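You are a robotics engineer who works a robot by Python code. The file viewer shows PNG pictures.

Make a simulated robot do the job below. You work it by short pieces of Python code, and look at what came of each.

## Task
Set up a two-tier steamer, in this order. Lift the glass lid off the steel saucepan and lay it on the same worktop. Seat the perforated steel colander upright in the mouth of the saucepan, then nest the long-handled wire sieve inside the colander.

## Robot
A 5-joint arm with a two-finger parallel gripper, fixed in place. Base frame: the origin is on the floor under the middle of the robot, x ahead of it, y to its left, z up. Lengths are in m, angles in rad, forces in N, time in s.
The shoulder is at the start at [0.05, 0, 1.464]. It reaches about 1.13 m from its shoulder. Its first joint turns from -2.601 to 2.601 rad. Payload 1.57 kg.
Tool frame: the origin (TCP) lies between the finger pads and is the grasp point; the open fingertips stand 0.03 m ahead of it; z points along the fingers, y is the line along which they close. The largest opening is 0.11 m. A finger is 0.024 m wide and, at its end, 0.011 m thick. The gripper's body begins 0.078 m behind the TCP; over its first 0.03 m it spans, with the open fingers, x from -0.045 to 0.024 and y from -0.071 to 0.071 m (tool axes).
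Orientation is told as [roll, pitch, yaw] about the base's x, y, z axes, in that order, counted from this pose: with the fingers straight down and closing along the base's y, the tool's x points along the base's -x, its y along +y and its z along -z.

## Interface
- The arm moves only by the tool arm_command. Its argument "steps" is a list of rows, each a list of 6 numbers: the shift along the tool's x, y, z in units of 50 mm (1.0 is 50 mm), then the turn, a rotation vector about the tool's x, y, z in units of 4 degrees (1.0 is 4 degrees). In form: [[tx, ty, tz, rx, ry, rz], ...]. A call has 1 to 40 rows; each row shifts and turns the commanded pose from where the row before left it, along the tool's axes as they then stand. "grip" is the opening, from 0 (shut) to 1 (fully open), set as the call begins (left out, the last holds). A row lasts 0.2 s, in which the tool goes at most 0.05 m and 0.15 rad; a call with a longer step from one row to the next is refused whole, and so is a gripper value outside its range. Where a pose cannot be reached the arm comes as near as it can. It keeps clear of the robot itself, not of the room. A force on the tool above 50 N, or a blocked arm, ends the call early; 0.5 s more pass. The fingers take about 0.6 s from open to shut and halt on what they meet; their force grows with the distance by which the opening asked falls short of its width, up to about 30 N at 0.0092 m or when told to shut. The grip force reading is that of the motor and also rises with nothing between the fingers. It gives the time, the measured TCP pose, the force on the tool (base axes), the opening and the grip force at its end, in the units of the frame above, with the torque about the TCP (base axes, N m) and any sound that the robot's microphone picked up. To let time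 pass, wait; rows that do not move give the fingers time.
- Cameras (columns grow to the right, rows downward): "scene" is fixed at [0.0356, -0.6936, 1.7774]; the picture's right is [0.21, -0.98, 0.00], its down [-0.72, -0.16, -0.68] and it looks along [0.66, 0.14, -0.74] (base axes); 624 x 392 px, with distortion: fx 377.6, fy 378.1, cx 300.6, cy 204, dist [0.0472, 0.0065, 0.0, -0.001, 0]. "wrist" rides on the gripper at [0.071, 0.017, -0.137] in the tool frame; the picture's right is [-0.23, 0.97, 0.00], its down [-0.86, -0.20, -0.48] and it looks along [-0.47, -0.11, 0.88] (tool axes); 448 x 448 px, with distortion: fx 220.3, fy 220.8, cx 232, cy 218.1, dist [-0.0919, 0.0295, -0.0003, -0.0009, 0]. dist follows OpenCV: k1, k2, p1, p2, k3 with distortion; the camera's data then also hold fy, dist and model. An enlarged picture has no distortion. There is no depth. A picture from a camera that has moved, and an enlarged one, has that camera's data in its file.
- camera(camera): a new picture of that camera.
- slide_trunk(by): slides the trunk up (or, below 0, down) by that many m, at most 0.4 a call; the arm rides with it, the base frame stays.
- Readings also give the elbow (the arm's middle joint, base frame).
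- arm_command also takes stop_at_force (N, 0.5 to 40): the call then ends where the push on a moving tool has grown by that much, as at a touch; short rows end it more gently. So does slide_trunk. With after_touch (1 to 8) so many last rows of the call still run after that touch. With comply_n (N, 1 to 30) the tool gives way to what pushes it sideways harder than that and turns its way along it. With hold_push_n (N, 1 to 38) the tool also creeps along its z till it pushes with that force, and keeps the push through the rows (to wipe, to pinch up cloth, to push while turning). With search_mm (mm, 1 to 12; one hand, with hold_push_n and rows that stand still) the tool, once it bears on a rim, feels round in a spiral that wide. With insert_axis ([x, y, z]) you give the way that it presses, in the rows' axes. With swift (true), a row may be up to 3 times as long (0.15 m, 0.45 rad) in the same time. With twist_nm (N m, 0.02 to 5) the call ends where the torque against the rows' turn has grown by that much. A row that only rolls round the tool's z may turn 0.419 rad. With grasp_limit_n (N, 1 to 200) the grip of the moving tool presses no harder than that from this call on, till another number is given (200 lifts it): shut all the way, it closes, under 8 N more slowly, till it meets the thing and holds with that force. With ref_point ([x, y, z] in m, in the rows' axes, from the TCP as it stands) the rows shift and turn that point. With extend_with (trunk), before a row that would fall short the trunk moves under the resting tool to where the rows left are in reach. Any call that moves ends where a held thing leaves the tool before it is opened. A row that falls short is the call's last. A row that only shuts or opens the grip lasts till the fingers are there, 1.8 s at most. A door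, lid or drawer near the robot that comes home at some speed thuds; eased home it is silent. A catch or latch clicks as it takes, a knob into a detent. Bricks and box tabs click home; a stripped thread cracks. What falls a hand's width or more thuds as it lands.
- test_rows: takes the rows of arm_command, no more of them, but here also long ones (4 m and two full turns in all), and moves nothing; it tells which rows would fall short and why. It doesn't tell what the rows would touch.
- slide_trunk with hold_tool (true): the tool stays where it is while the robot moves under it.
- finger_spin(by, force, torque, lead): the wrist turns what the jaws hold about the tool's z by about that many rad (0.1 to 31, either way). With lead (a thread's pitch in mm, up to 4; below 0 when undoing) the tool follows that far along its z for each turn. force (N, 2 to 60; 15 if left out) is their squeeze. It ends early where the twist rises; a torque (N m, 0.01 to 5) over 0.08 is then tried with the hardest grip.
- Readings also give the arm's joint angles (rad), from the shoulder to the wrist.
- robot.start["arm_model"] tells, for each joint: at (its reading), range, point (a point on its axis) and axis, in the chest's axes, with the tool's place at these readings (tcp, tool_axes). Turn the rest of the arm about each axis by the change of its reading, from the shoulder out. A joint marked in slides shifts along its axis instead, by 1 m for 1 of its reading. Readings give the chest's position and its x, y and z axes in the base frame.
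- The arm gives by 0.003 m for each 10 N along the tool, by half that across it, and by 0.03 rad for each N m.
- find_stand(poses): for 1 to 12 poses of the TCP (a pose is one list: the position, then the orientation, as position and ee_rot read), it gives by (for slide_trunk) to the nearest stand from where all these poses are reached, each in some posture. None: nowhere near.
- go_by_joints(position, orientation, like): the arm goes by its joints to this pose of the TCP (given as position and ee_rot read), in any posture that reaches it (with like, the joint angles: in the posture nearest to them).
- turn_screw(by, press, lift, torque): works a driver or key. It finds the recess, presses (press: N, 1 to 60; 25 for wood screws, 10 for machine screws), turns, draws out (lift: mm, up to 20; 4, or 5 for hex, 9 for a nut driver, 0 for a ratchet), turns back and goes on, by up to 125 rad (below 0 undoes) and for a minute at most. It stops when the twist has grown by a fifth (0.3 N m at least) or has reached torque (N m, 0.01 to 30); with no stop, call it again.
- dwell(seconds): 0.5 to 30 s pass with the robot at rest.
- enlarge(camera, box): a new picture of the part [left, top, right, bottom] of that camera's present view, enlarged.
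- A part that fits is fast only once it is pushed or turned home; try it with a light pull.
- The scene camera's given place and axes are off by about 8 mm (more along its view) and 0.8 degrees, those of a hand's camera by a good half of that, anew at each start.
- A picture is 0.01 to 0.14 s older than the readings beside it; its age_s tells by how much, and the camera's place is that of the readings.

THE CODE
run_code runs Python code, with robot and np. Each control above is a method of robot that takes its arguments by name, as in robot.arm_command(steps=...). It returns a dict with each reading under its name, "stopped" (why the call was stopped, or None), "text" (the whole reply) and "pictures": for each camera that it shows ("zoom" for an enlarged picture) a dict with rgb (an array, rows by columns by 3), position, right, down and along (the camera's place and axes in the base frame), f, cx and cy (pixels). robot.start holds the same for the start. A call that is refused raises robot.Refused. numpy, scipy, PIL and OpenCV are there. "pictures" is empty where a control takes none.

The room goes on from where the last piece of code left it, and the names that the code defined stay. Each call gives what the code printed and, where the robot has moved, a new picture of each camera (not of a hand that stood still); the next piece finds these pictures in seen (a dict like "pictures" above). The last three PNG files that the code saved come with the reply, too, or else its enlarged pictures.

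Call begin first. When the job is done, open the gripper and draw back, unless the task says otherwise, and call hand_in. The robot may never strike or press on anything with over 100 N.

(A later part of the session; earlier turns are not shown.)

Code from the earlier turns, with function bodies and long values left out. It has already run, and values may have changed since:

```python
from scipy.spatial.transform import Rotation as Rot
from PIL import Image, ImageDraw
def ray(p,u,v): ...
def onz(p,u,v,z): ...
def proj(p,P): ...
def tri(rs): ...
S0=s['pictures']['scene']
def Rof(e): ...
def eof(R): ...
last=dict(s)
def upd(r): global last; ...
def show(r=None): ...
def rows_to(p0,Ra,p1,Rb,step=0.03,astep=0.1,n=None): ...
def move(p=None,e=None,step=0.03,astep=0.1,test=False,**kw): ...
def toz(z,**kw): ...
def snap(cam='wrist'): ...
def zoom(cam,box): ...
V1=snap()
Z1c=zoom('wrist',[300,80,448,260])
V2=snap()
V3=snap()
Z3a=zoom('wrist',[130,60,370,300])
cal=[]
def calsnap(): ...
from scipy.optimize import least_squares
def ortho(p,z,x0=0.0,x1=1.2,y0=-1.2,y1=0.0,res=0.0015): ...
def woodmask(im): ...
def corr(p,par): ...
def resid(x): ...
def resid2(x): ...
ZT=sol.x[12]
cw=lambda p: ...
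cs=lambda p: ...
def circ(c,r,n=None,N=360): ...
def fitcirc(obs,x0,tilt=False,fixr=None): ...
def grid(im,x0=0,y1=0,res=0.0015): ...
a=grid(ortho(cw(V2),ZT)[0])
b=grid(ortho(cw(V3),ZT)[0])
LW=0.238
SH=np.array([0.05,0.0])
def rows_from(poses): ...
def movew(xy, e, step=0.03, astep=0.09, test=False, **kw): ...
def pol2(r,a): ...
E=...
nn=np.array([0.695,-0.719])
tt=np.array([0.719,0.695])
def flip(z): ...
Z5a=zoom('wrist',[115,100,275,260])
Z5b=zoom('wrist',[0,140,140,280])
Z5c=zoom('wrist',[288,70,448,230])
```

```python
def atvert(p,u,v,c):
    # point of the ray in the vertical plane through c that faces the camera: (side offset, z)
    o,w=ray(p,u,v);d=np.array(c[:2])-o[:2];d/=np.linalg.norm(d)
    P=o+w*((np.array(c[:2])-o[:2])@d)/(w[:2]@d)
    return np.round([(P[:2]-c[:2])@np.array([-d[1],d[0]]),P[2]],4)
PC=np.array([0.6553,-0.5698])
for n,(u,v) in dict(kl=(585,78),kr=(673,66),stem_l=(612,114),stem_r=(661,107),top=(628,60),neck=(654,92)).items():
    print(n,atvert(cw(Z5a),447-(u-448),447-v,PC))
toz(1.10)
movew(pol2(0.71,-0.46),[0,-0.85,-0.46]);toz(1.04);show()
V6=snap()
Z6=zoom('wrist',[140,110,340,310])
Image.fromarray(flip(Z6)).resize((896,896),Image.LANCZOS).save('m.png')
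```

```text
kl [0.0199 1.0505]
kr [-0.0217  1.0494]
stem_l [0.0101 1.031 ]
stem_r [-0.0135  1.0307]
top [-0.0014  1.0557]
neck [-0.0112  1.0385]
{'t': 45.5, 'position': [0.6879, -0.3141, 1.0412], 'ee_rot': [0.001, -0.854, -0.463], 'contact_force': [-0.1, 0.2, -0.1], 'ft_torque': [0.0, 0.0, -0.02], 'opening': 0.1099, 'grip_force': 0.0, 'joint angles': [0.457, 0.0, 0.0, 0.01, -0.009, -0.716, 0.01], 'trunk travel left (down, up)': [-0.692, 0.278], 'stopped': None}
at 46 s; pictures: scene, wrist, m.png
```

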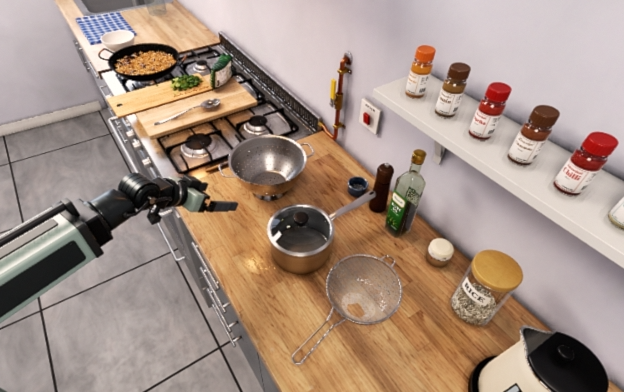

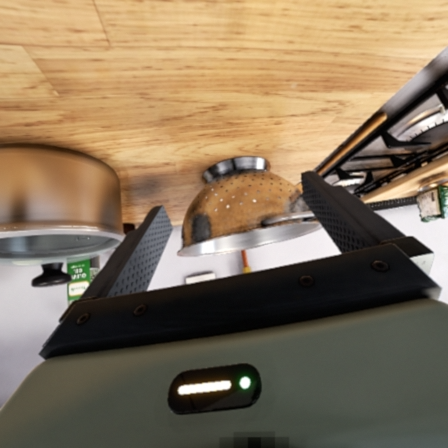

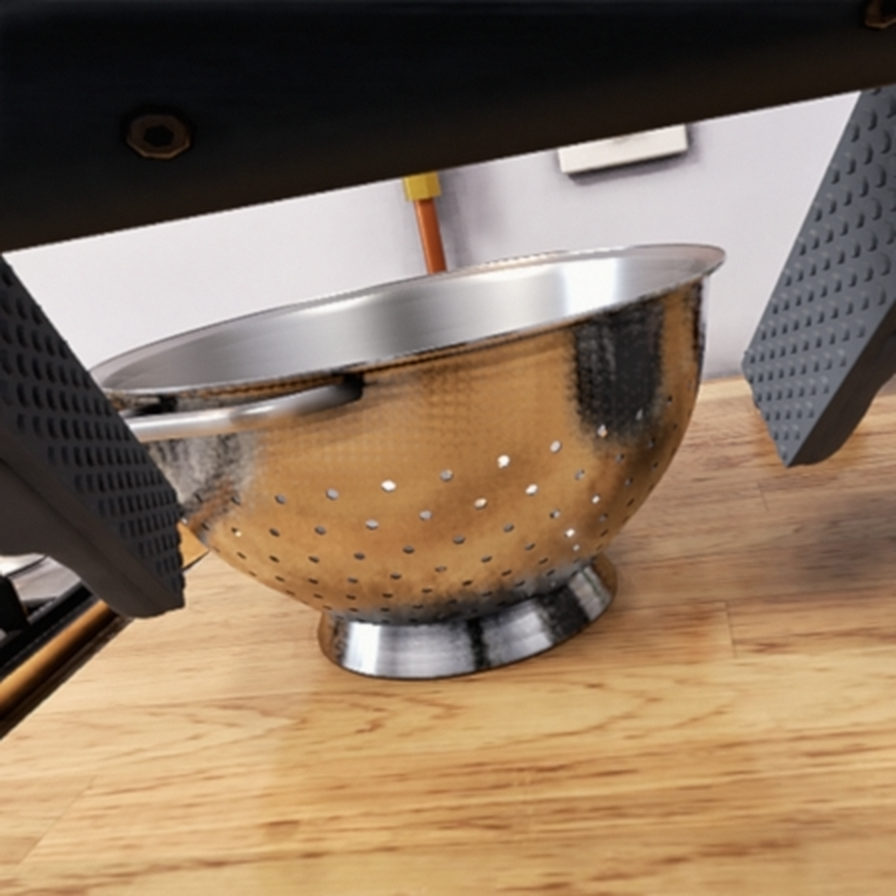

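```python
CC=np.array([0.885,-0.415])
def z6(u,v): return (447.5-(u+.5)/2, 447.5-(v+.5)/2)
def sil(p,u,v,c):
    o,w=ray(p,u,v);t_=((np.array(c)-o[:2])@w[:2])/(w[:2]@w[:2]);P=o+w*t_
    return np.round([np.linalg.norm(P[:2]-c),P[2]],4)
for uv in [(726,255),(708,277),(706,330),(700,380),(685,432),(660,480),(630,520),(602,552),(619,590),(318,635),(326,611),(270,587),(215,552),(185,525)]:
    print(uv,sil(cw(Z6),*z6(*uv),CC))
print(fitcirc([(cw(Z3a),[(127,235),(280,92),(403,205),(250,353)]),(cw(Z1c),[(390,92),(138,268),(250,139)]),(cw(Z6),[z6(450,271),z6(300,301),z6(600,248),z6(450,350),z6(300,381),z6(600,313)])],[0.8,-0.4,1.02,0.11]))
```

```text
(726, 255) [0.1229 1.0372]
(708, 277) [0.1158 1.0301]
(706, 330) [0.1126 1.0108]
(700, 380) [0.1081 0.992 ]
(685, 432) [0.0999 0.9719]
(660, 480) [0.0879 0.9529]
(630, 520) [0.0738 0.9368]
(602, 552) [0.0605 0.9239]
(619, 590) [0.0649 0.9065]
(318, 635) [0.061  0.9147]
(326, 611) [0.0556 0.9234]
(270, 587) [0.0745 0.941 ]
(215, 552) [0.091  0.9621]
(185, 525) [0.0988 0.976 ]
(array([ 0.8838, -0.4149,  1.0377,  0.1252]), array([-4.4, -4.8, -4.5, -6. , -3.8, -5. , -5. ,  1.9,  4.2,  5.6,  6.3,
       10.9,  4.6]))
at 46 s; pictures: none, as the robot has not moved
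```

```python
toz(1.28)
movew(PC,[0,0,-0.55]);show()
toz(1.125);move(PC,[0,0,-0.55],grip=0.7);upd(robot.dwell(seconds=0.5));show()
V7=snap();Z7=zoom('wrist',[140,100,340,300])
I=Image.fromarray(Z7['rgb']);d=ImageDraw.Draw(I)
for c,r_ in (([*PC,1.050],0.0206),([*PC,1.0092],0.0902)):
    for u,v in proj(cw(Z7),circ(c,r_,N=60)): d.ellipse([u-1,v-1,u+1,v+1],fill=(0,255,0))
I.save('m.png')
```

```text
{'t': 53.1, 'position': [0.6544, -0.5694, 1.1974], 'ee_rot': [0.002, 0.0, -0.553], 'contact_force': [-0.2, -0.6, 0.4], 'ft_torque': [-0.02, -0.02, -0.01], 'opening': 0.1099, 'grip_force': 0.0, 'joint angles': [0.756, 0.0, 0.0, 0.311, 0.003, -1.573, -0.206], 'trunk travel left (down, up)': [-0.931, 0.039], 'stopped': None}
{'t': 55.5, 'position': [0.6557, -0.5706, 1.1255], 'ee_rot': [0.004, 0.002, -0.543], 'contact_force': [0.5, 0.3, -0.7], 'ft_torque': [0.01, 0.0, -0.03], 'opening': 0.0772, 'grip_force': 0.0, 'joint angles': [0.756, 0.0, 0.0, 0.311, 0.003, -1.571, -0.213], 'trunk travel left (down, up)': [-0.858, 0.112], 'stopped': None}
at 56 s; pictures: scene, wrist, m.png
```

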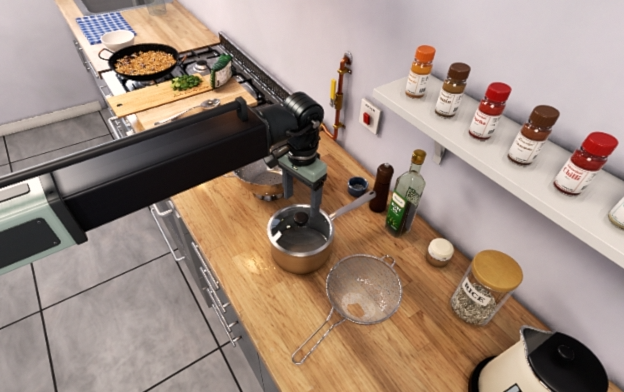

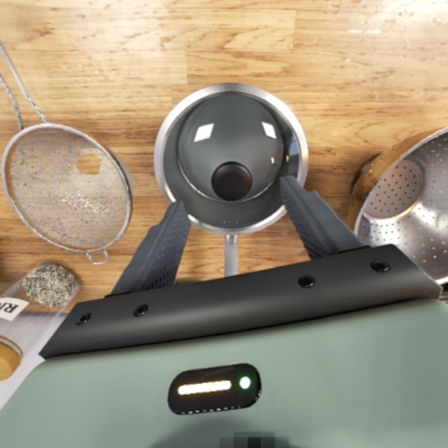

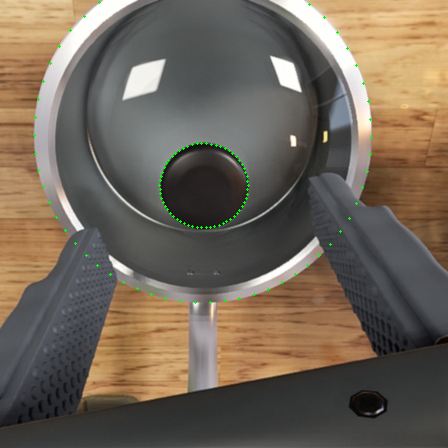

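```python
toz(1.085);r=toz(1.063,stop_at_force=4);show()
Zs=zoom('scene',[260,160,350,260]);Z8=zoom('wrist',[150,130,320,300])
```

```text
{'t': 58.5, 'position': [0.6559, -0.57, 1.0633], 'ee_rot': [0.004, 0.002, -0.543], 'contact_force': [0.2, -0.4, -0.9], 'ft_torque': [0.01, -0.01, 0.02], 'opening': 0.0772, 'grip_force': 0.1, 'joint angles': [0.756, 0.0, 0.0, 0.311, 0.003, -1.571, -0.213], 'trunk travel left (down, up)': [-0.796, 0.174], 'stopped': None}
at 58 s; pictures: scene, wrist, 077_zoom.png, 078_zoom.png
```

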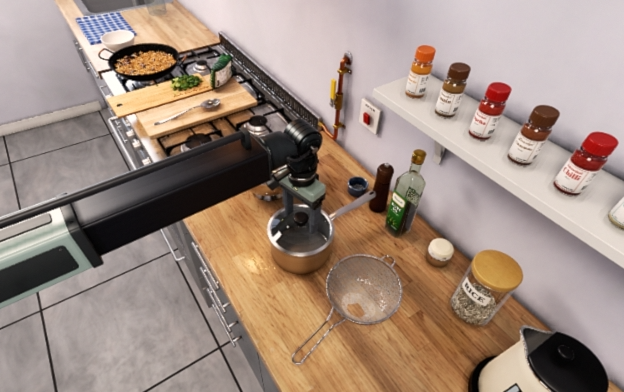

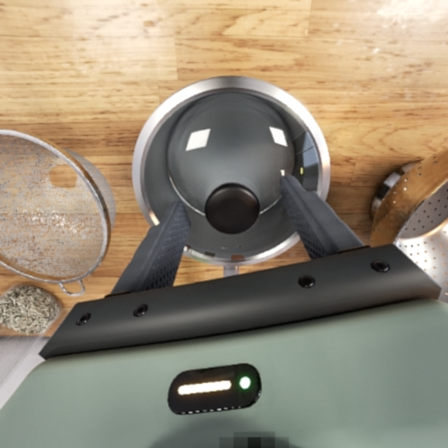

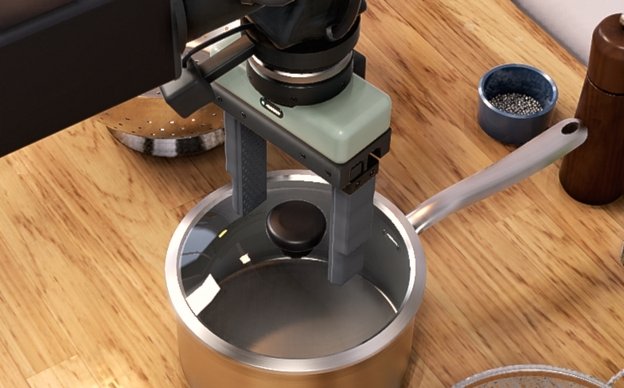

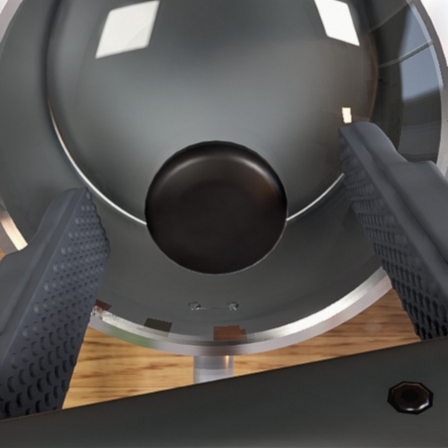

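```python
Z6r=[[0]*6]
def grip(g,**kw): return upd(robot.arm_command(steps=Z6r,grip=g,**kw))
def wait(t=1.0): return upd(robot.dwell(seconds=t))
wait(1);show()
grip(0.45);grip(0.0);wait(0.5);show()
toz(1.075,stop_at_force=15);wait(1);show()
toz(1.11);wait(1);show()
Zs=zoom('scene',[250,150,360,280])
```

```text
{'t': 59.5, 'position': [0.6558, -0.57, 1.0635], 'ee_rot': [0.004, 0.002, -0.543], 'contact_force': [0.1, 0.1, -0.9], 'ft_torque': [-0.04, 0.02, -0.01], 'opening': 0.0772, 'grip_force': 0.0, 'joint angles': [0.756, 0.0, 0.0, 0.311, 0.003, -1.571, -0.213], 'trunk travel left (down, up)': [-0.796, 0.174], 'stopped': None}
{'t': 61.9, 'position': [0.6559, -0.57, 1.0634], 'ee_rot': [0.002, 0.002, -0.543], 'contact_force': [-1.1, -0.6, 0.1], 'ft_torque': [0.01, 0.02, 0.0], 'opening': 0.0401, 'grip_force': 30.0, 'joint angles': [0.756, 0.0, 0.0, 0.311, 0.002, -1.571, -0.213], 'trunk travel left (down, up)': [-0.796, 0.174], 'stopped': None}
{'t': 64.1, 'position': [0.6563, -0.5689, 1.0745], 'ee_rot': [0.002, 0.002, -0.543], 'contact_force': [0.1, 0.0, -2.6], 'ft_torque': [0.0, 0.01, -0.01], 'opening': 0.0401, 'grip_force': 29.7, 'joint angles': [0.756, 0.0, 0.0, 0.311, 0.002, -1.571, -0.213], 'trunk travel left (down, up)': [-0.807, 0.163], 'stopped': None}
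{'t': 66.1, 'position': [0.6558, -0.5681, 1.1098], 'ee_rot': [0.002, 0.002, -0.543], 'contact_force': [-0.1, 0.3, -3.0], 'ft_torque': [-0.03, 0.0, 0.02], 'opening': 0.0401, 'grip_force': 29.9, 'joint angles': [0.756, 0.0, 0.0, 0.311, 0.002, -1.571, -0.213], 'trunk travel left (down, up)': [-0.843, 0.127], 'stopped': None}
at 66 s; pictures: scene, wrist, 088_zoom.png
```

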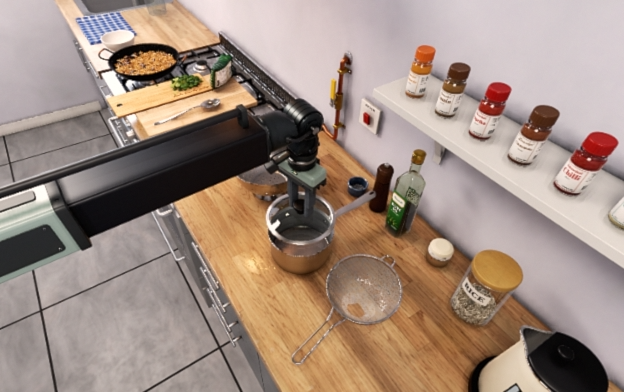

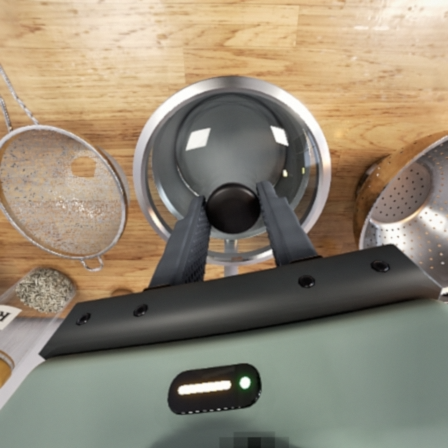

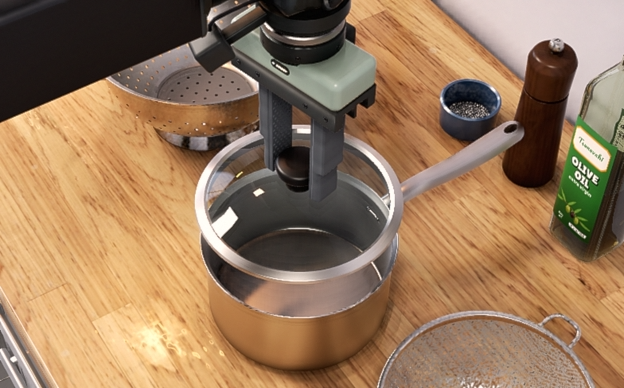

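```python
nt=lambda n,t: n*nn+t*tt
toz(1.135)
movew(nt(0.707,0.212),[0,0,-0.55],step=0.015);show()
toz(1.06);show()
V9=snap();Zs=zoom('scene',[170,150,340,300])
```

```text
{'t': 70.5, 'position': [0.6458, -0.3604, 1.135], 'ee_rot': [-0.001, -0.001, -0.55], 'contact_force': [0.5, 0.7, -2.2], 'ft_torque': [0.0, 0.01, 0.01], 'opening': 0.0401, 'grip_force': 30.1, 'joint angles': [0.545, 0.0, 0.0, 0.176, 0.0, -1.571, 0.007], 'trunk travel left (down, up)': [-0.868, 0.102], 'stopped': None}
{'t': 71.7, 'position': [0.6452, -0.3607, 1.0577], 'ee_rot': [-0.001, -0.001, -0.55], 'contact_force': [-0.5, 0.8, -3.0], 'ft_torque': [-0.02, -0.02, 0.0], 'opening': 0.0401, 'grip_force': 29.8, 'joint angles': [0.545, 0.0, 0.0, 0.176, 0.0, -1.569, 0.007], 'trunk travel left (down, up)': [-0.793, 0.177], 'stopped': None}
at 72 s; pictures: scene, wrist, 094_zoom.png
```

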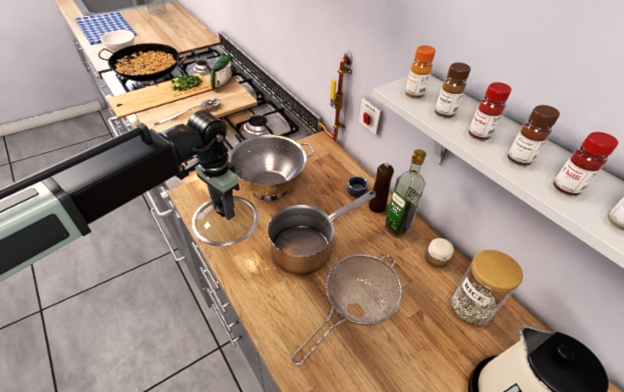

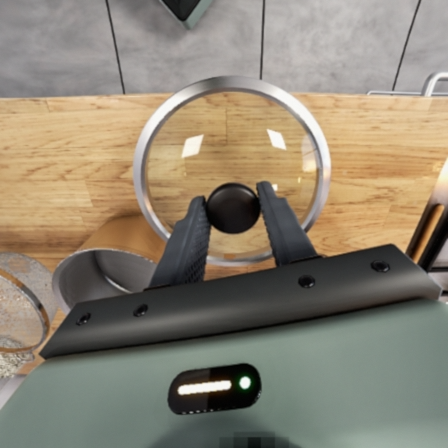

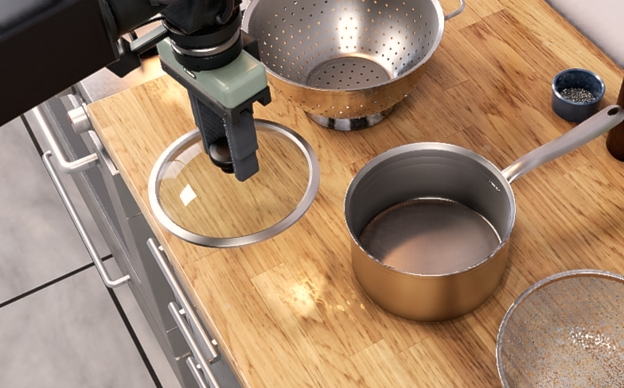

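```python
toz(1.0);show()
move(nt(0.745,0.238),[0,0,-0.55],step=0.008,stop_at_force=5);show()
r=toz(0.96,stop_at_force=3);print(r['text']);wait(1);show()
Zs=zoom('scene',[170,150,340,300])
```

```text
{'t': 72.9, 'position': [0.6449, -0.3607, 1.0024], 'ee_rot': [-0.001, -0.002, -0.55], 'contact_force': [0.7, -0.5, -3.5], 'ft_torque': [0.01, 0.01, -0.03], 'opening': 0.0401, 'grip_force': 30.2, 'joint angles': [0.545, 0.0, 0.0, 0.176, 0.0, -1.569, 0.007], 'trunk travel left (down, up)': [-0.735, 0.235], 'stopped': None}
{'t': 75.1, 'position': [0.6891, -0.3694, 1.0023], 'ee_rot': [-0.001, -0.001, -0.55], 'contact_force': [0.2, -0.1, -2.6], 'ft_torque': [0.03, 0.03, 0.0], 'opening': 0.0401, 'grip_force': 29.7, 'joint angles': [0.524, 0.0, 0.0, 0.218, 0.0, -1.571, 0.028], 'trunk travel left (down, up)': [-0.735, 0.235], 'stopped': None}
t: 77.6
position: [0.6871, -0.3695, 0.9775]
ee_rot: [-0.001, -0.002, -0.55]
contact_force: [0.1, 0.1, -2.4]
ft_torque: [-0.02, -0.02, 0.01]
opening: 0.0401
grip_force: 29.8
joint angles: [0.525, 0.0, 0.0, 0.218, 0.0, -1.569, 0.026]
elbow: [0.6017, -0.317, 1.2169]
trunk travel left (down, up): [-0.71, 0.26]
chest position: [-0.0001, 0.0001, 1.2157]
chest axes: [[1.0, 0.0, 0.0003], [0.0, 1.0, -0.0002], [-0.0003, 0.0002, 1.0]]
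stopped: the force on the tool changed by as much as was asked; the commanded pose is now the measured one
{'t': 78.6, 'position': [0.6883, -0.3699, 0.9772], 'ee_rot': [-0.001, -0.001, -0.55], 'contact_force': [0.4, 0.7, -3.1], 'ft_torque': [-0.01, 0.03, -0.01], 'opening': 0.0401, 'grip_force': 29.7, 'joint angles': [0.525, 0.0, 0.0, 0.218, 0.0, -1.569, 0.026], 'trunk travel left (down, up)': [-0.71, 0.26], 'stopped': None}
at 79 s; pictures: scene, wrist, 100_zoom.png
```

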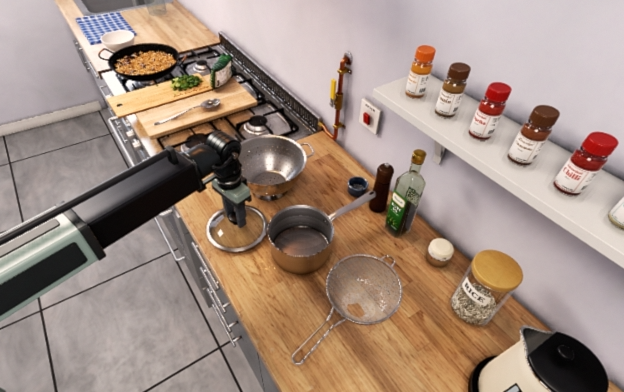

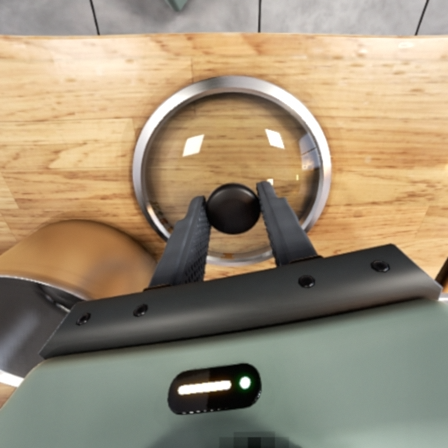

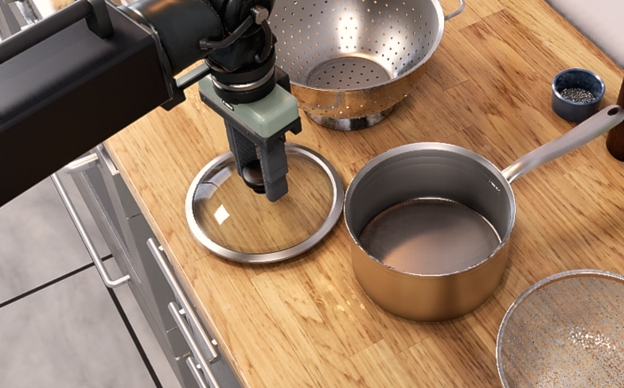

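```python
for i in range(6):
    upd(robot.slide_trunk(by=-0.001));wait(0.8);print(last['position'],last['contact_force'],last['ft_torque'])
    if last['contact_force'][2]>-0.8: break
```

```text
[0.6885, -0.37, 0.9772] [0.6, 0.2, -3.0] [0.01, 0.01, -0.01]
[0.6886, -0.3695, 0.9763] [0.3, -0.5, 2.7] [0.12, -0.07, -0.01]
at 81 s; pictures: scene, wrist
```

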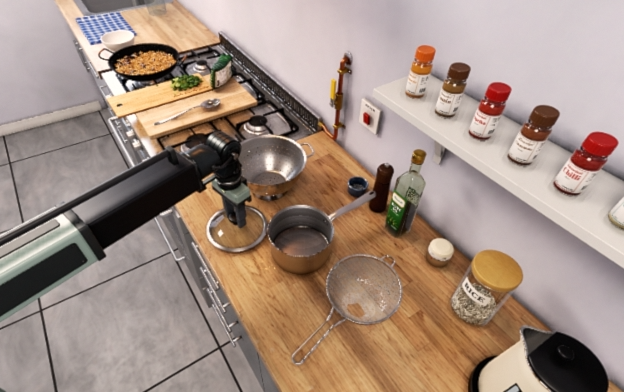

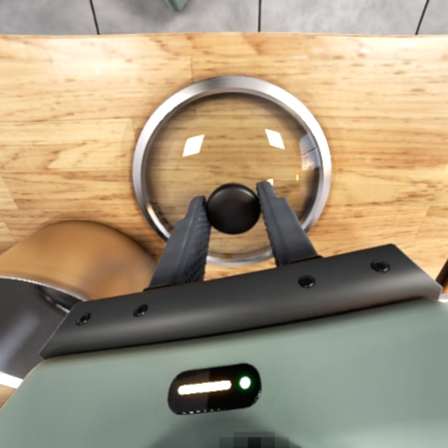

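```python
grip(0.62);wait(0.5);show()
toz(1.16)
movew((0.72,-0.52),[0,0,-0.6]);wait(0.5);show()
V10=snap();Z10=zoom('wrist',[90,90,270,270]);Zs=zoom('scene',[190,120,390,290])
```

```text
{'t': 82.8, 'position': [0.6891, -0.3706, 0.9757], 'ee_rot': [-0.001, -0.002, -0.55], 'contact_force': [0.3, 0.0, 0.7], 'ft_torque': [0.01, 0.0, 0.0], 'opening': 0.068, 'grip_force': 0.1, 'joint angles': [0.524, 0.0, 0.0, 0.218, 0.0, -1.569, 0.026], 'trunk travel left (down, up)': [-0.709, 0.261], 'stopped': None}
{'t': 87.7, 'position': [0.7212, -0.5197, 1.1615], 'ee_rot': [0.0, 0.004, -0.595], 'contact_force': [-0.2, -0.6, -0.1], 'ft_torque': [0.02, -0.01, 0.02], 'opening': 0.068, 'grip_force': 0.1, 'joint angles': [0.658, 0.0, 0.0, 0.33, 0.0, -1.574, -0.061], 'trunk travel left (down, up)': [-0.893, 0.077], 'stopped': None}
at 88 s; pictures: scene, wrist, 113_zoom.png, 114_zoom.png
```

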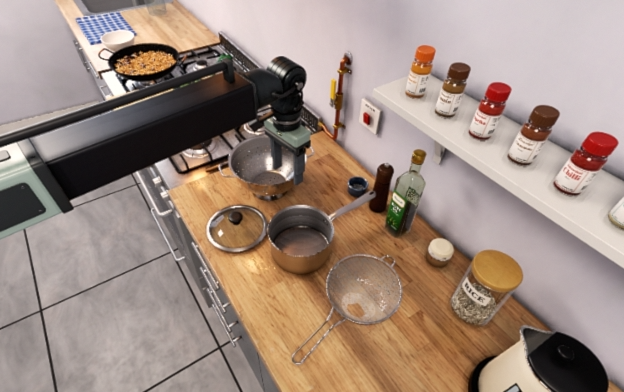

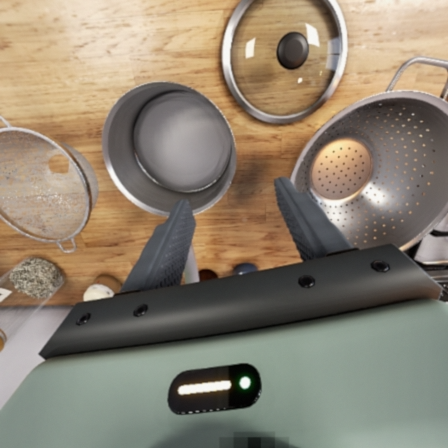

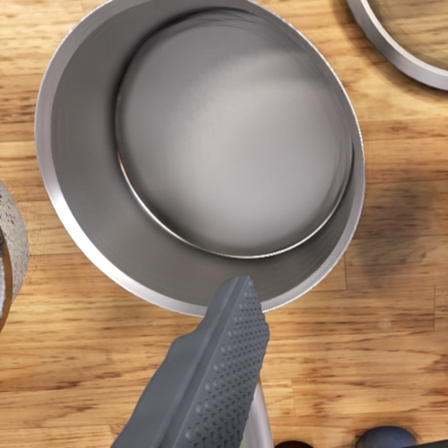

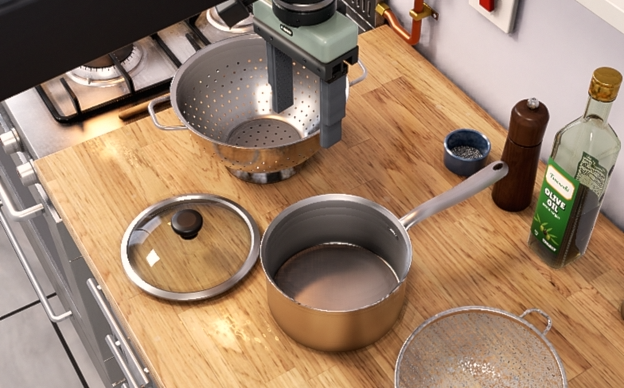

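```python
def fitpx(obs,x0,tilt=False,fixr=None,fixz=None):
    def f(x):
        n=[x[4],x[5],1.] if tilt else None
        C=circ(x[:3],x[3],n,N=720);out=[]
        for p,pts in obs:
            U=proj(p,C);cen=U.mean(0)
            for q in pts:
                q=np.array(q,float);i=np.argmin(((U-q)**2).sum(1));t_=U[(i+1)%720]-U[i-1];t_/=np.linalg.norm(t_)
                out.append(((q-U[i])@np.array([-t_[1],t_[0]]))*np.linalg.norm(p['position']-C[i])/p['f']*1000)
        if fixr: out.append((x[3]-fixr)*1e4)
        if fixz: out.append((x[2]-fixz)*1e4)
        return np.array(out)
    so=least_squares(f,np.r_[x0,0,0] if tilt and len(x0)==4 else np.array(x0,float),x_scale=0.01,diff_step=1e-5)
    return so.x,np.round(so.fun,1)
def over(p,circs,name=None,pts=(),sc=1):
    I=Image.fromarray(p['rgb']);I=I.resize((I.width*sc,I.height*sc),Image.LANCZOS);d=ImageDraw.Draw(I)
    for c in circs:
        for u,v in (proj(p,circ(*c,N=72) if len(c)==3 else circ(c[0],c[1],N=72))+.5)*sc-.5: d.ellipse([u-1,v-1,u+1,v+1],fill=(0,255,0))
    for P in pts:
        u,v=(proj(p,np.array(P,float))[0]+.5)*sc-.5; d.ellipse([u-2,v-2,u+2,v+2],fill=(255,0,0))
    if name: I.save(name)
    return np.array(I)
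print('col',fitpx([(cw(Z3a),[(127,235),(280,92),(403,205),(250,353)]),(cw(Z1c),[(390,92),(138,268),(250,139)]),(cw(Z6),[z6(450,271),z6(300,301),z6(600,248),z6(450,350),z6(300,381),z6(600,313),z6(726,256)])],[0.885,-0.415,1.035,0.12]))
print('pan',fitpx([(cw(Z10),[(35,130),(365,178),(195,316),(100,269)]),(cs(Zs),[(260,250),(412,250),(335,194),(335,311)])],[0.655,-0.57,1.005,0.088]))
def rimR(phi,alpha,sgn=-1):
    u=np.array([np.cos(phi),np.sin(phi),0]);z=-np.cos(alpha)*np.array([0,0,1.])-np.sin(alpha)*u
    y=sgn*(np.cos(alpha)*u-np.sin(alpha)*np.array([0,0,1.]))
    return np.stack([np.cross(y,z),y,z],1),u
Rg,ug=rimR(np.radians(165),np.radians(18))
Pg=np.r_[CC,1.035]+0.117*ug+0.015*Rg[:,2];print(Pg,eof(Rg))
movew(Pg[:2],Rg,test=True)
movew(Pg[:2],Rg,grip=0.6);toz(1.11);move(Pg[:2],Rg);wait(0.5);show()
V11=snap()
a=over(cw(V11),[([*CC,1.035],0.1215)],'m.png',sc=2)
```

```text
col (array([ 0.8838, -0.4148,  1.0372,  0.1208]), array([ 0.1, -0.8,  0.1, -0.9,  0.8, -0.9, -1.1,  1. ,  1.2,  1.6,  1.2,
        2.1,  1.1,  1.4]))
pan (array([ 0.6547, -0.5702,  1.0065,  0.0886]), array([ 0.2,  0.3, -0. , -0.1,  0.2,  0.4, -0.7, -0.6]))
[ 0.7765 -0.3859  1.0207] [ 0.3142  0.     -1.8326]
[ 0.7511 -0.5103] [ 0.7765 -0.3859  1.1731] every row is in reach
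{'t': 93.0, 'position': [0.776, -0.386, 1.1095], 'ee_rot': [0.313, -0.002, -1.831], 'contact_force': [-0.1, -0.3, 0.2], 'ft_torque': [-0.06, 0.01, 0.01], 'opening': 0.0659, 'grip_force': 0.0, 'joint angles': [0.51, 0.0, 0.0, 0.232, 0.077, -1.269, 1.309], 'trunk travel left (down, up)': [-0.831, 0.139], 'stopped': None}
at 93 s; pictures: scene, wrist, m.png
```

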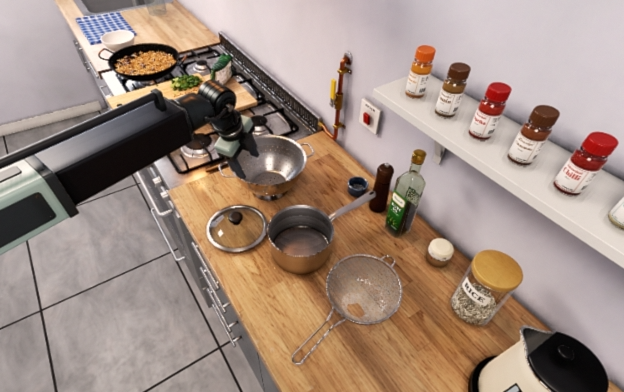

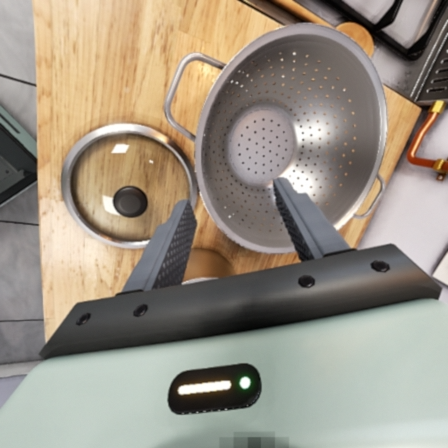

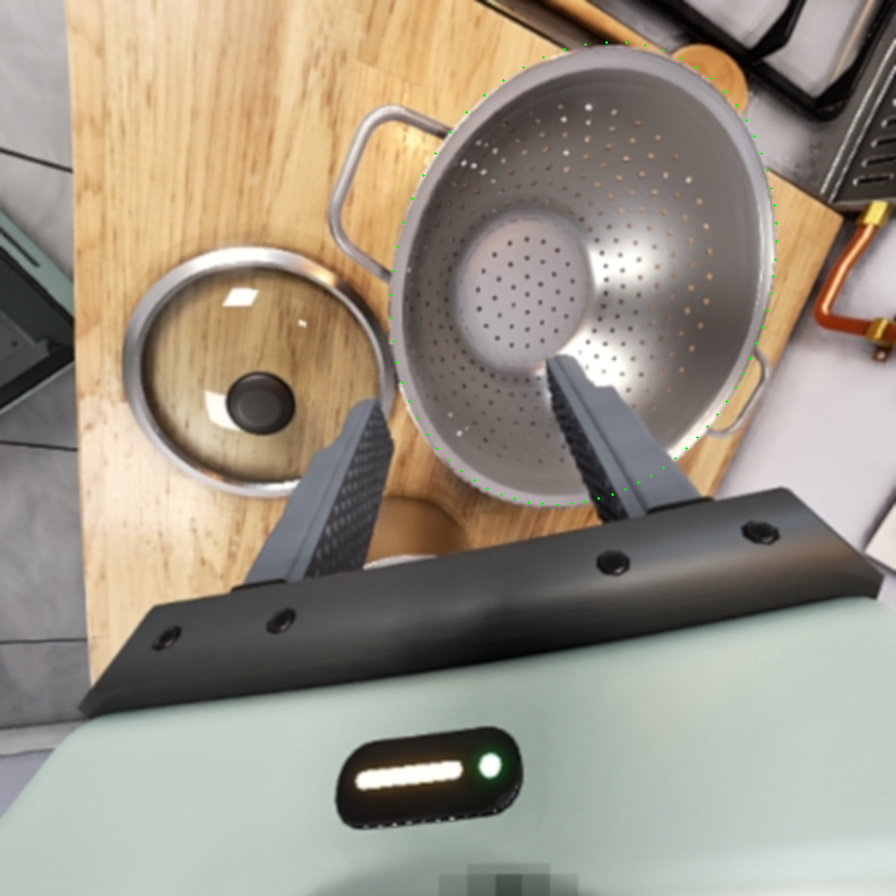

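```python
h=lambda L:[((u+.5)/2-.5,(v+.5)/2-.5) for u,v in L]
xc,res=fitpx([(cw(V11),h([(389,310),(610,44),(776,225),(548,505),(452,129),(430,445),(735,112),(700,446)])),(cw(Z3a),[(127,235),(280,92),(403,205),(250,353)]),(cw(Z1c),[(390,92),(138,268),(250,139)]),(cw(Z6),[z6(450,271),z6(300,301),z6(600,248),z6(450,350),z6(300,381),z6(600,313),z6(726,256)])],[0.885,-0.415,1.035,0.12]);print(xc,res)
CC=xc[:2].copy();RC=xc[3];ZC=xc[2]
Pg=np.r_[CC,ZC]+(RC-0.0042)*ug+0.016*Rg[:,2];print(Pg)
move(Pg[:2],Rg)
toz(1.075);r=toz(Pg[2],stop_at_force=3);move(Pg[:2],Rg);wait(0.5);show()
Zs=zoom('scene',[195,110,325,220])
```

```text
[ 0.883  -0.4151  1.0375  0.1207] [ 0.5  0.5 -0.2 -1.4  1.   0.8 -2.4  4.4 -0.7 -1.   0.9 -0.8  0.8 -1.5
 -1.5  0.7  1.   1.3  1.4  2.3  1.3  0.7]
[ 0.7752 -0.3863  1.0223]
{'t': 97.6, 'position': [0.7768, -0.3868, 1.0528], 'ee_rot': [0.314, -0.004, -1.831], 'contact_force': [0.4, 1.5, 1.5], 'ft_torque': [0.0, -0.06, 0.02], 'opening': 0.0659, 'grip_force': 0.0, 'joint angles': [0.511, 0.0, 0.0, 0.232, 0.079, -1.265, 1.307], 'trunk travel left (down, up)': [-0.775, 0.195], 'stopped': None}
at 98 s; pictures: scene, wrist, 128_zoom.png
```

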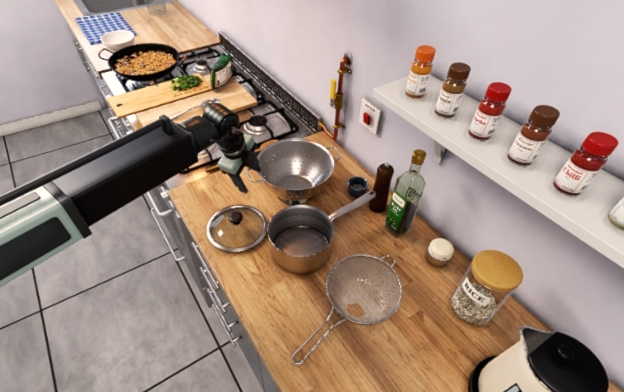

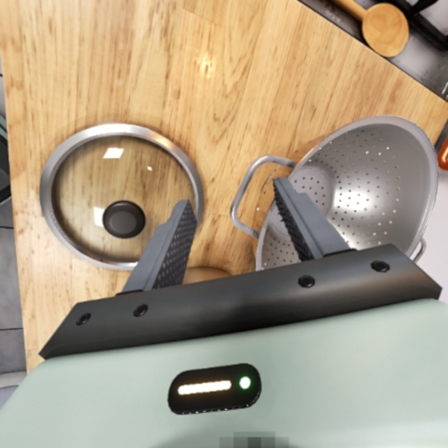

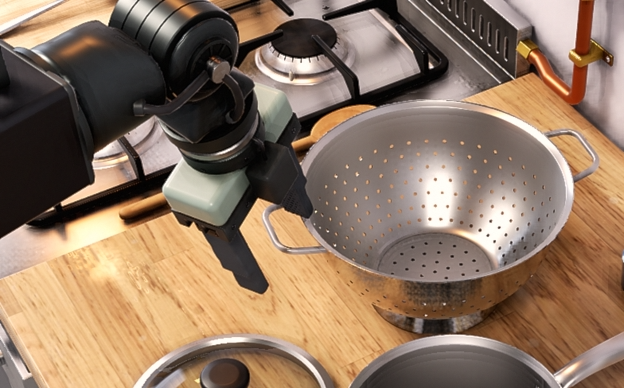

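```python
print(r['text'])
wait(1);show()
V12=snap();Z12=zoom('wrist',[210,80,448,318]);Zs=zoom('scene',[220,115,380,225])
```

```text
t: 96.6
position: [0.774, -0.3852, 1.0536]
ee_rot: [0.317, -0.002, -1.831]
contact_force: [0.1, -0.2, 0.6]
ft_torque: [-0.03, -0.03, -0.02]
opening: 0.0659
grip_force: 0.0
joint angles: [0.511, 0.0, 0.0, 0.23, 0.079, -1.265, 1.306]
elbow: [0.6183, -0.3166, 1.279]
trunk travel left (down, up): [-0.775, 0.195]
chest position: [0.0003, 0.0003, 1.2791]
chest axes: [[1.0, 0.0, 0.0001], [0.0, 1.0, -0.0002], [-0.0001, 0.0002, 1.0]]
stopped: the force on the tool changed by as much as was asked; the commanded pose is now the measured one
{'t': 98.6, 'position': [0.7768, -0.3868, 1.0528], 'ee_rot': [0.314, -0.004, -1.831], 'contact_force': [-1.0, 0.7, 1.5], 'ft_torque': [-0.04, -0.03, -0.01], 'opening': 0.0659, 'grip_force': 0.1, 'joint angles': [0.511, 0.0, 0.0, 0.232, 0.079, -1.265, 1.307], 'trunk travel left (down, up)': [-0.775, 0.195], 'stopped': None}
at 99 s; pictures: scene, wrist, 132_zoom.png, 133_zoom.png
```

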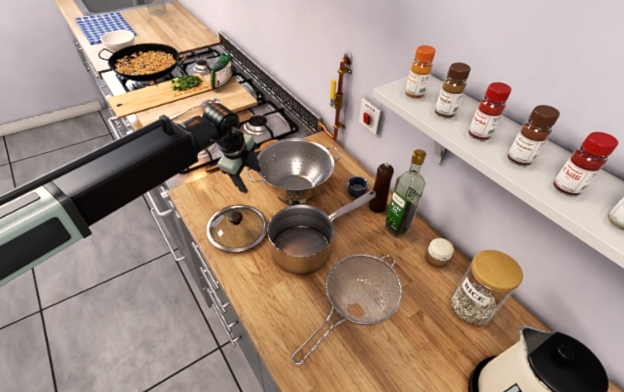

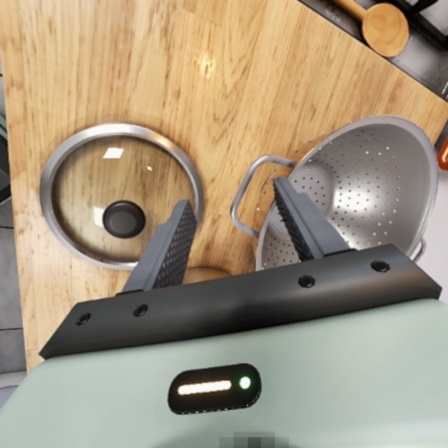

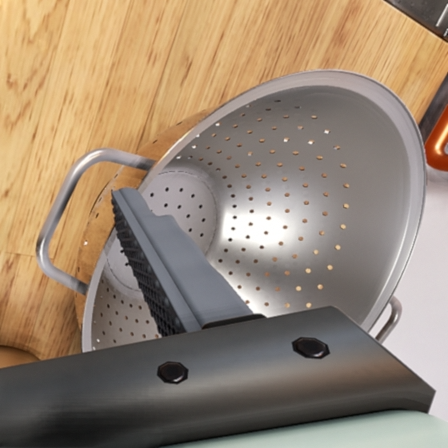

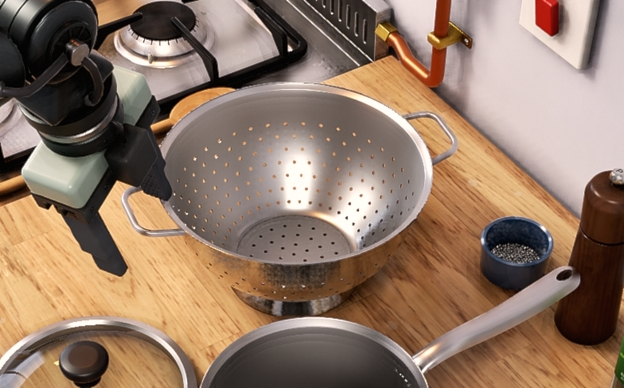

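```python
Zs12=Zs
xc,res=fitpx([(cw(Z12),[(325,69),(426,180),(200,121),(82,340),(110,240),(390,295)]),(cs(Zs12),[(290,83),(432,170),(290,264),(175,125),(200,237),(390,232)])],[0.865,-0.5,1.037,0.12],tilt=True,fixr=0.1207);print(xc,res)
R=Rof(last['ee_rot']);P=np.array(last['position'])
for sg in (1,-1):
    F=P+R@np.array([0,sg*0.033,0.03]);print(F,np.linalg.norm(F[:2]-xc[:2]),np.linalg.norm(F[:2]-CC))
over(cs(Zs12),[(xc[:3],xc[3],[xc[4],xc[5],1]),([*CC,ZC],RC)],'m.png',pts=[P+R@np.array([0,sg*0.033,0.03]) for sg in (1,-1)],sc=2);
import os;print(sorted(os.listdir('.'))[-30:])
```

```text
[ 0.8811 -0.502   1.0399  0.1206  0.0223  0.0087] [-0.7  2.3 -0.4  0.5 -1.2 -1.4 -2.1 -1.7  2.4 -1.7 -1.1 -2.9 -0.7]
[ 0.8161 -0.3973  1.0345] 0.12325434845064692 0.06924803756559664
[ 0.7554 -0.3813  1.0141] 0.17434026157824214 0.13202104520108046
['.link', '.mark', '.new', '.shown', 'm.png', 'now.json', 'pics', 'printed.txt']
at 99 s; pictures: m.png
```

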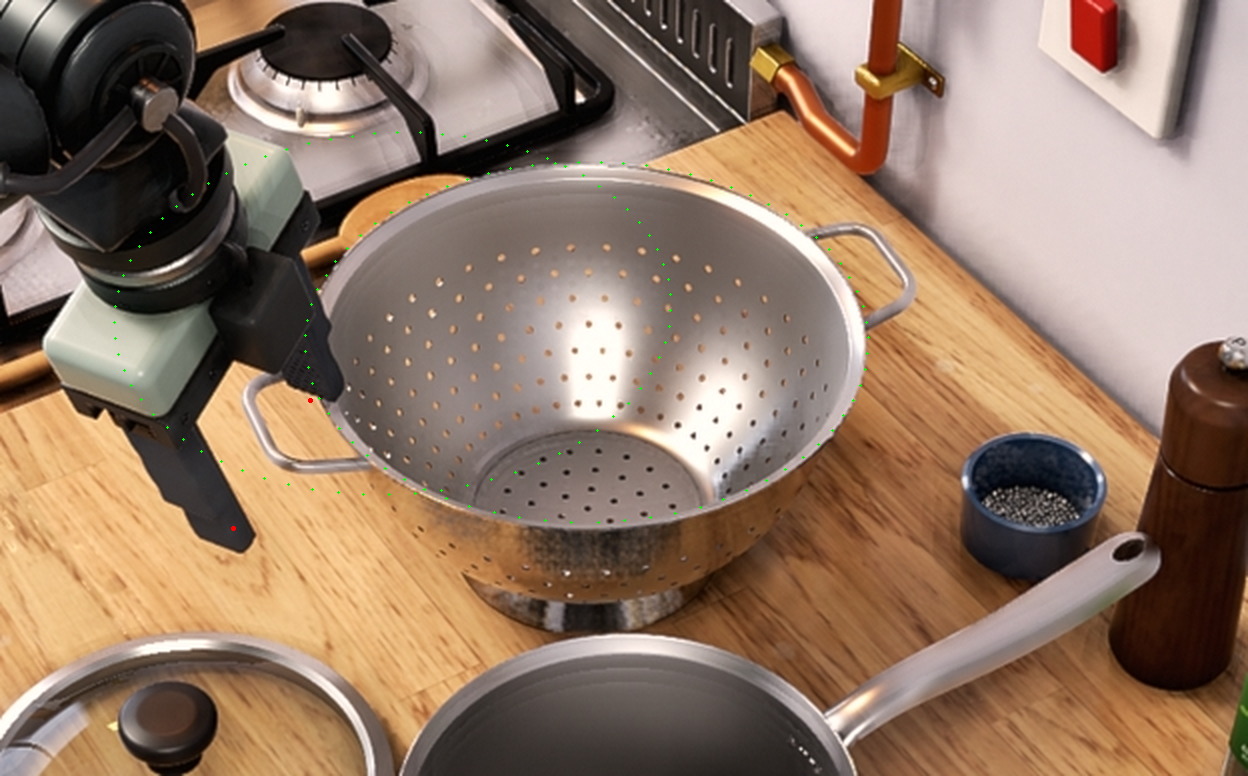

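```python
toz(1.12);wait(0.5);show()
CC=np.array([0.881,-0.502]);ZC=1.037
Rg,ug=rimR(np.radians(163),np.radians(18))
Pg=np.r_[CC,ZC]+(RC-0.0042)*ug+0.016*Rg[:,2];print(Pg)
move(Pg[:2],Rg,step=0.02);wait(1);show()
V13=snap();S13=zoom('scene',[220,115,380,225])
over(cw(V13),[([*CC,ZC],RC),([*PC,1.0065],0.0886)],'m.png',sc=2);
```

```text
{'t': 100.2, 'position': [0.7761, -0.3868, 1.1194], 'ee_rot': [0.314, -0.003, -1.829], 'contact_force': [-0.5, 0.4, -0.3], 'ft_torque': [-0.01, -0.03, -0.03], 'opening': 0.0659, 'grip_force': 0.0, 'joint angles': [0.511, 0.0, 0.0, 0.232, 0.077, -1.269, 1.307], 'trunk travel left (down, up)': [-0.842, 0.128], 'stopped': None}
[ 0.7743 -0.4694  1.0218]
{'t': 102.7, 'position': [0.7754, -0.4687, 1.12], 'ee_rot': [0.306, 0.003, -1.868], 'contact_force': [0.0, 0.2, -0.1], 'ft_torque': [-0.04, -0.02, -0.01], 'opening': 0.0659, 'grip_force': 0.0, 'joint angles': [0.599, 0.0, 0.0, 0.274, 0.096, -1.279, 1.253], 'trunk travel left (down, up)': [-0.842, 0.128], 'stopped': None}
at 103 s; pictures: scene, wrist, m.png
```

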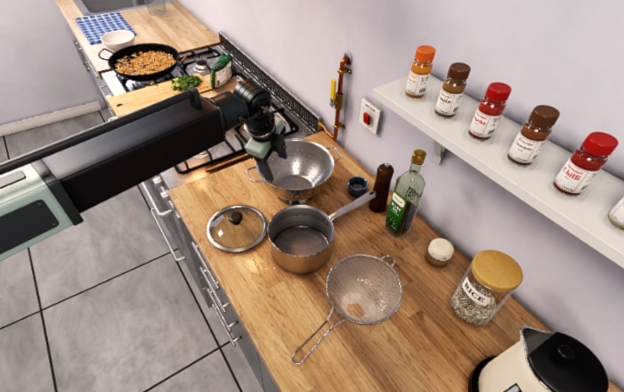

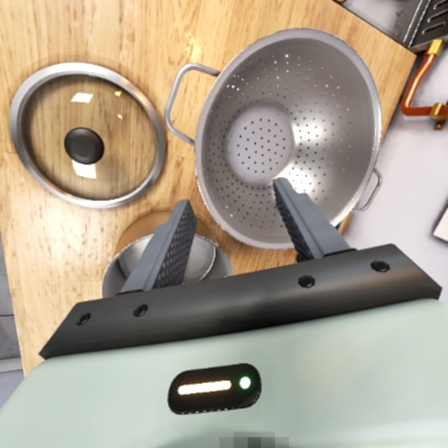

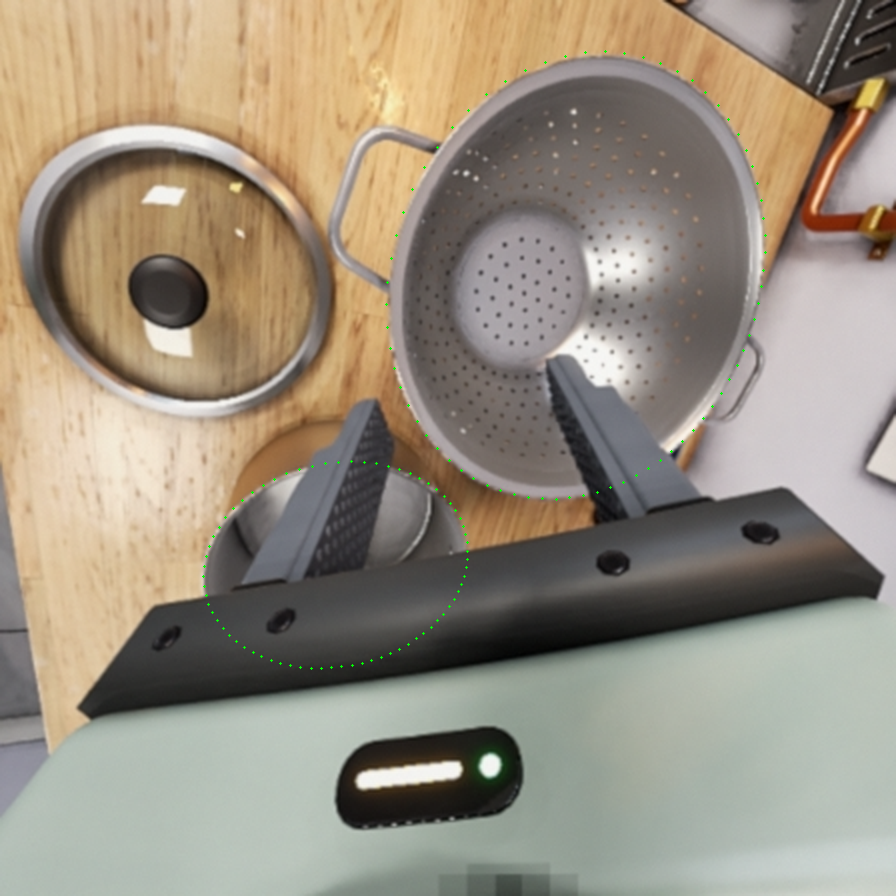

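```python
CC=np.array([0.8815,-0.5022])
Pg=np.r_[CC,ZC]+(RC-0.0042)*ug+0.016*Rg[:,2]
r=toz(1.082,stop_at_force=3);show();wait(1.0)
V14=snap()
over(cw(V14),[([*CC,ZC],RC),([*PC,1.0065],0.0886)],'m.png',sc=2);
```

```text
{'t': 105.6, 'position': [0.7749, -0.4677, 1.0817], 'ee_rot': [0.306, 0.003, -1.868], 'contact_force': [0.1, -0.2, -0.2], 'ft_torque': [-0.01, 0.0, 0.01], 'opening': 0.0659, 'grip_force': 0.1, 'joint angles': [0.599, 0.0, 0.0, 0.274, 0.096, -1.279, 1.253], 'trunk travel left (down, up)': [-0.804, 0.166], 'stopped': None}
at 107 s; pictures: scene, wrist, m.png
```

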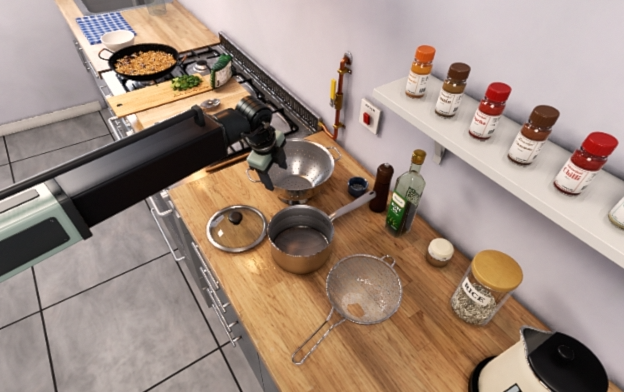

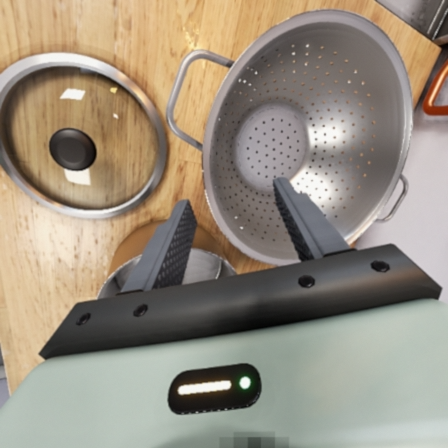

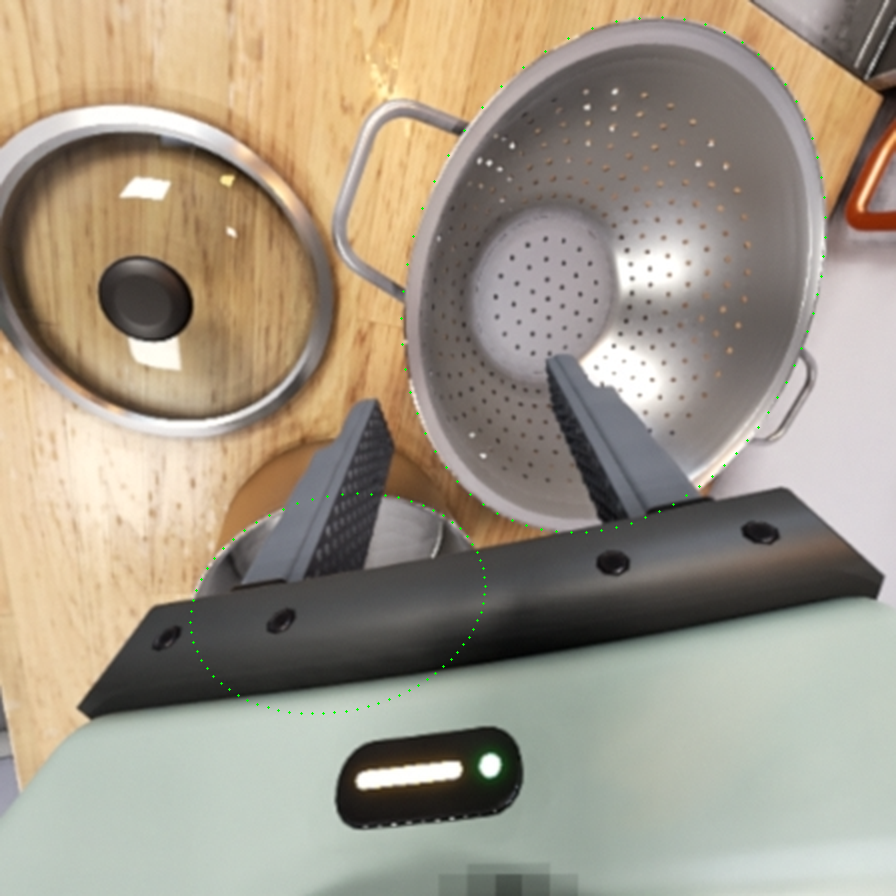

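```python
r=toz(Pg[2],stop_at_force=3);show()
if not r['stopped']: move(Pg[:2],Rg)
wait(1.0);show()
V15=snap()
over(cw(V15),[([*CC,ZC],RC),([*PC,1.0065],0.0886)],'m.png',sc=2);
```

```text
{'t': 110.9, 'position': [0.7755, -0.4673, 1.0206], 'ee_rot': [0.306, 0.003, -1.868], 'contact_force': [-0.9, -0.5, -0.1], 'ft_torque': [0.01, 0.0, 0.04], 'opening': 0.0659, 'grip_force': 0.1, 'joint angles': [0.599, 0.0, 0.0, 0.274, 0.096, -1.279, 1.253], 'trunk travel left (down, up)': [-0.744, 0.226], 'stopped': None}
{'t': 112.4, 'position': [0.7731, -0.4707, 1.0231], 'ee_rot': [0.32, -0.002, -1.867], 'contact_force': [0.1, 1.1, -0.1], 'ft_torque': [0.04, 0.0, 0.0], 'opening': 0.0659, 'grip_force': 0.0, 'joint angles': [0.602, 0.0, 0.0, 0.271, 0.098, -1.267, 1.25], 'trunk travel left (down, up)': [-0.744, 0.226], 'stopped': None}
at 112 s; pictures: scene, wrist, m.png
```

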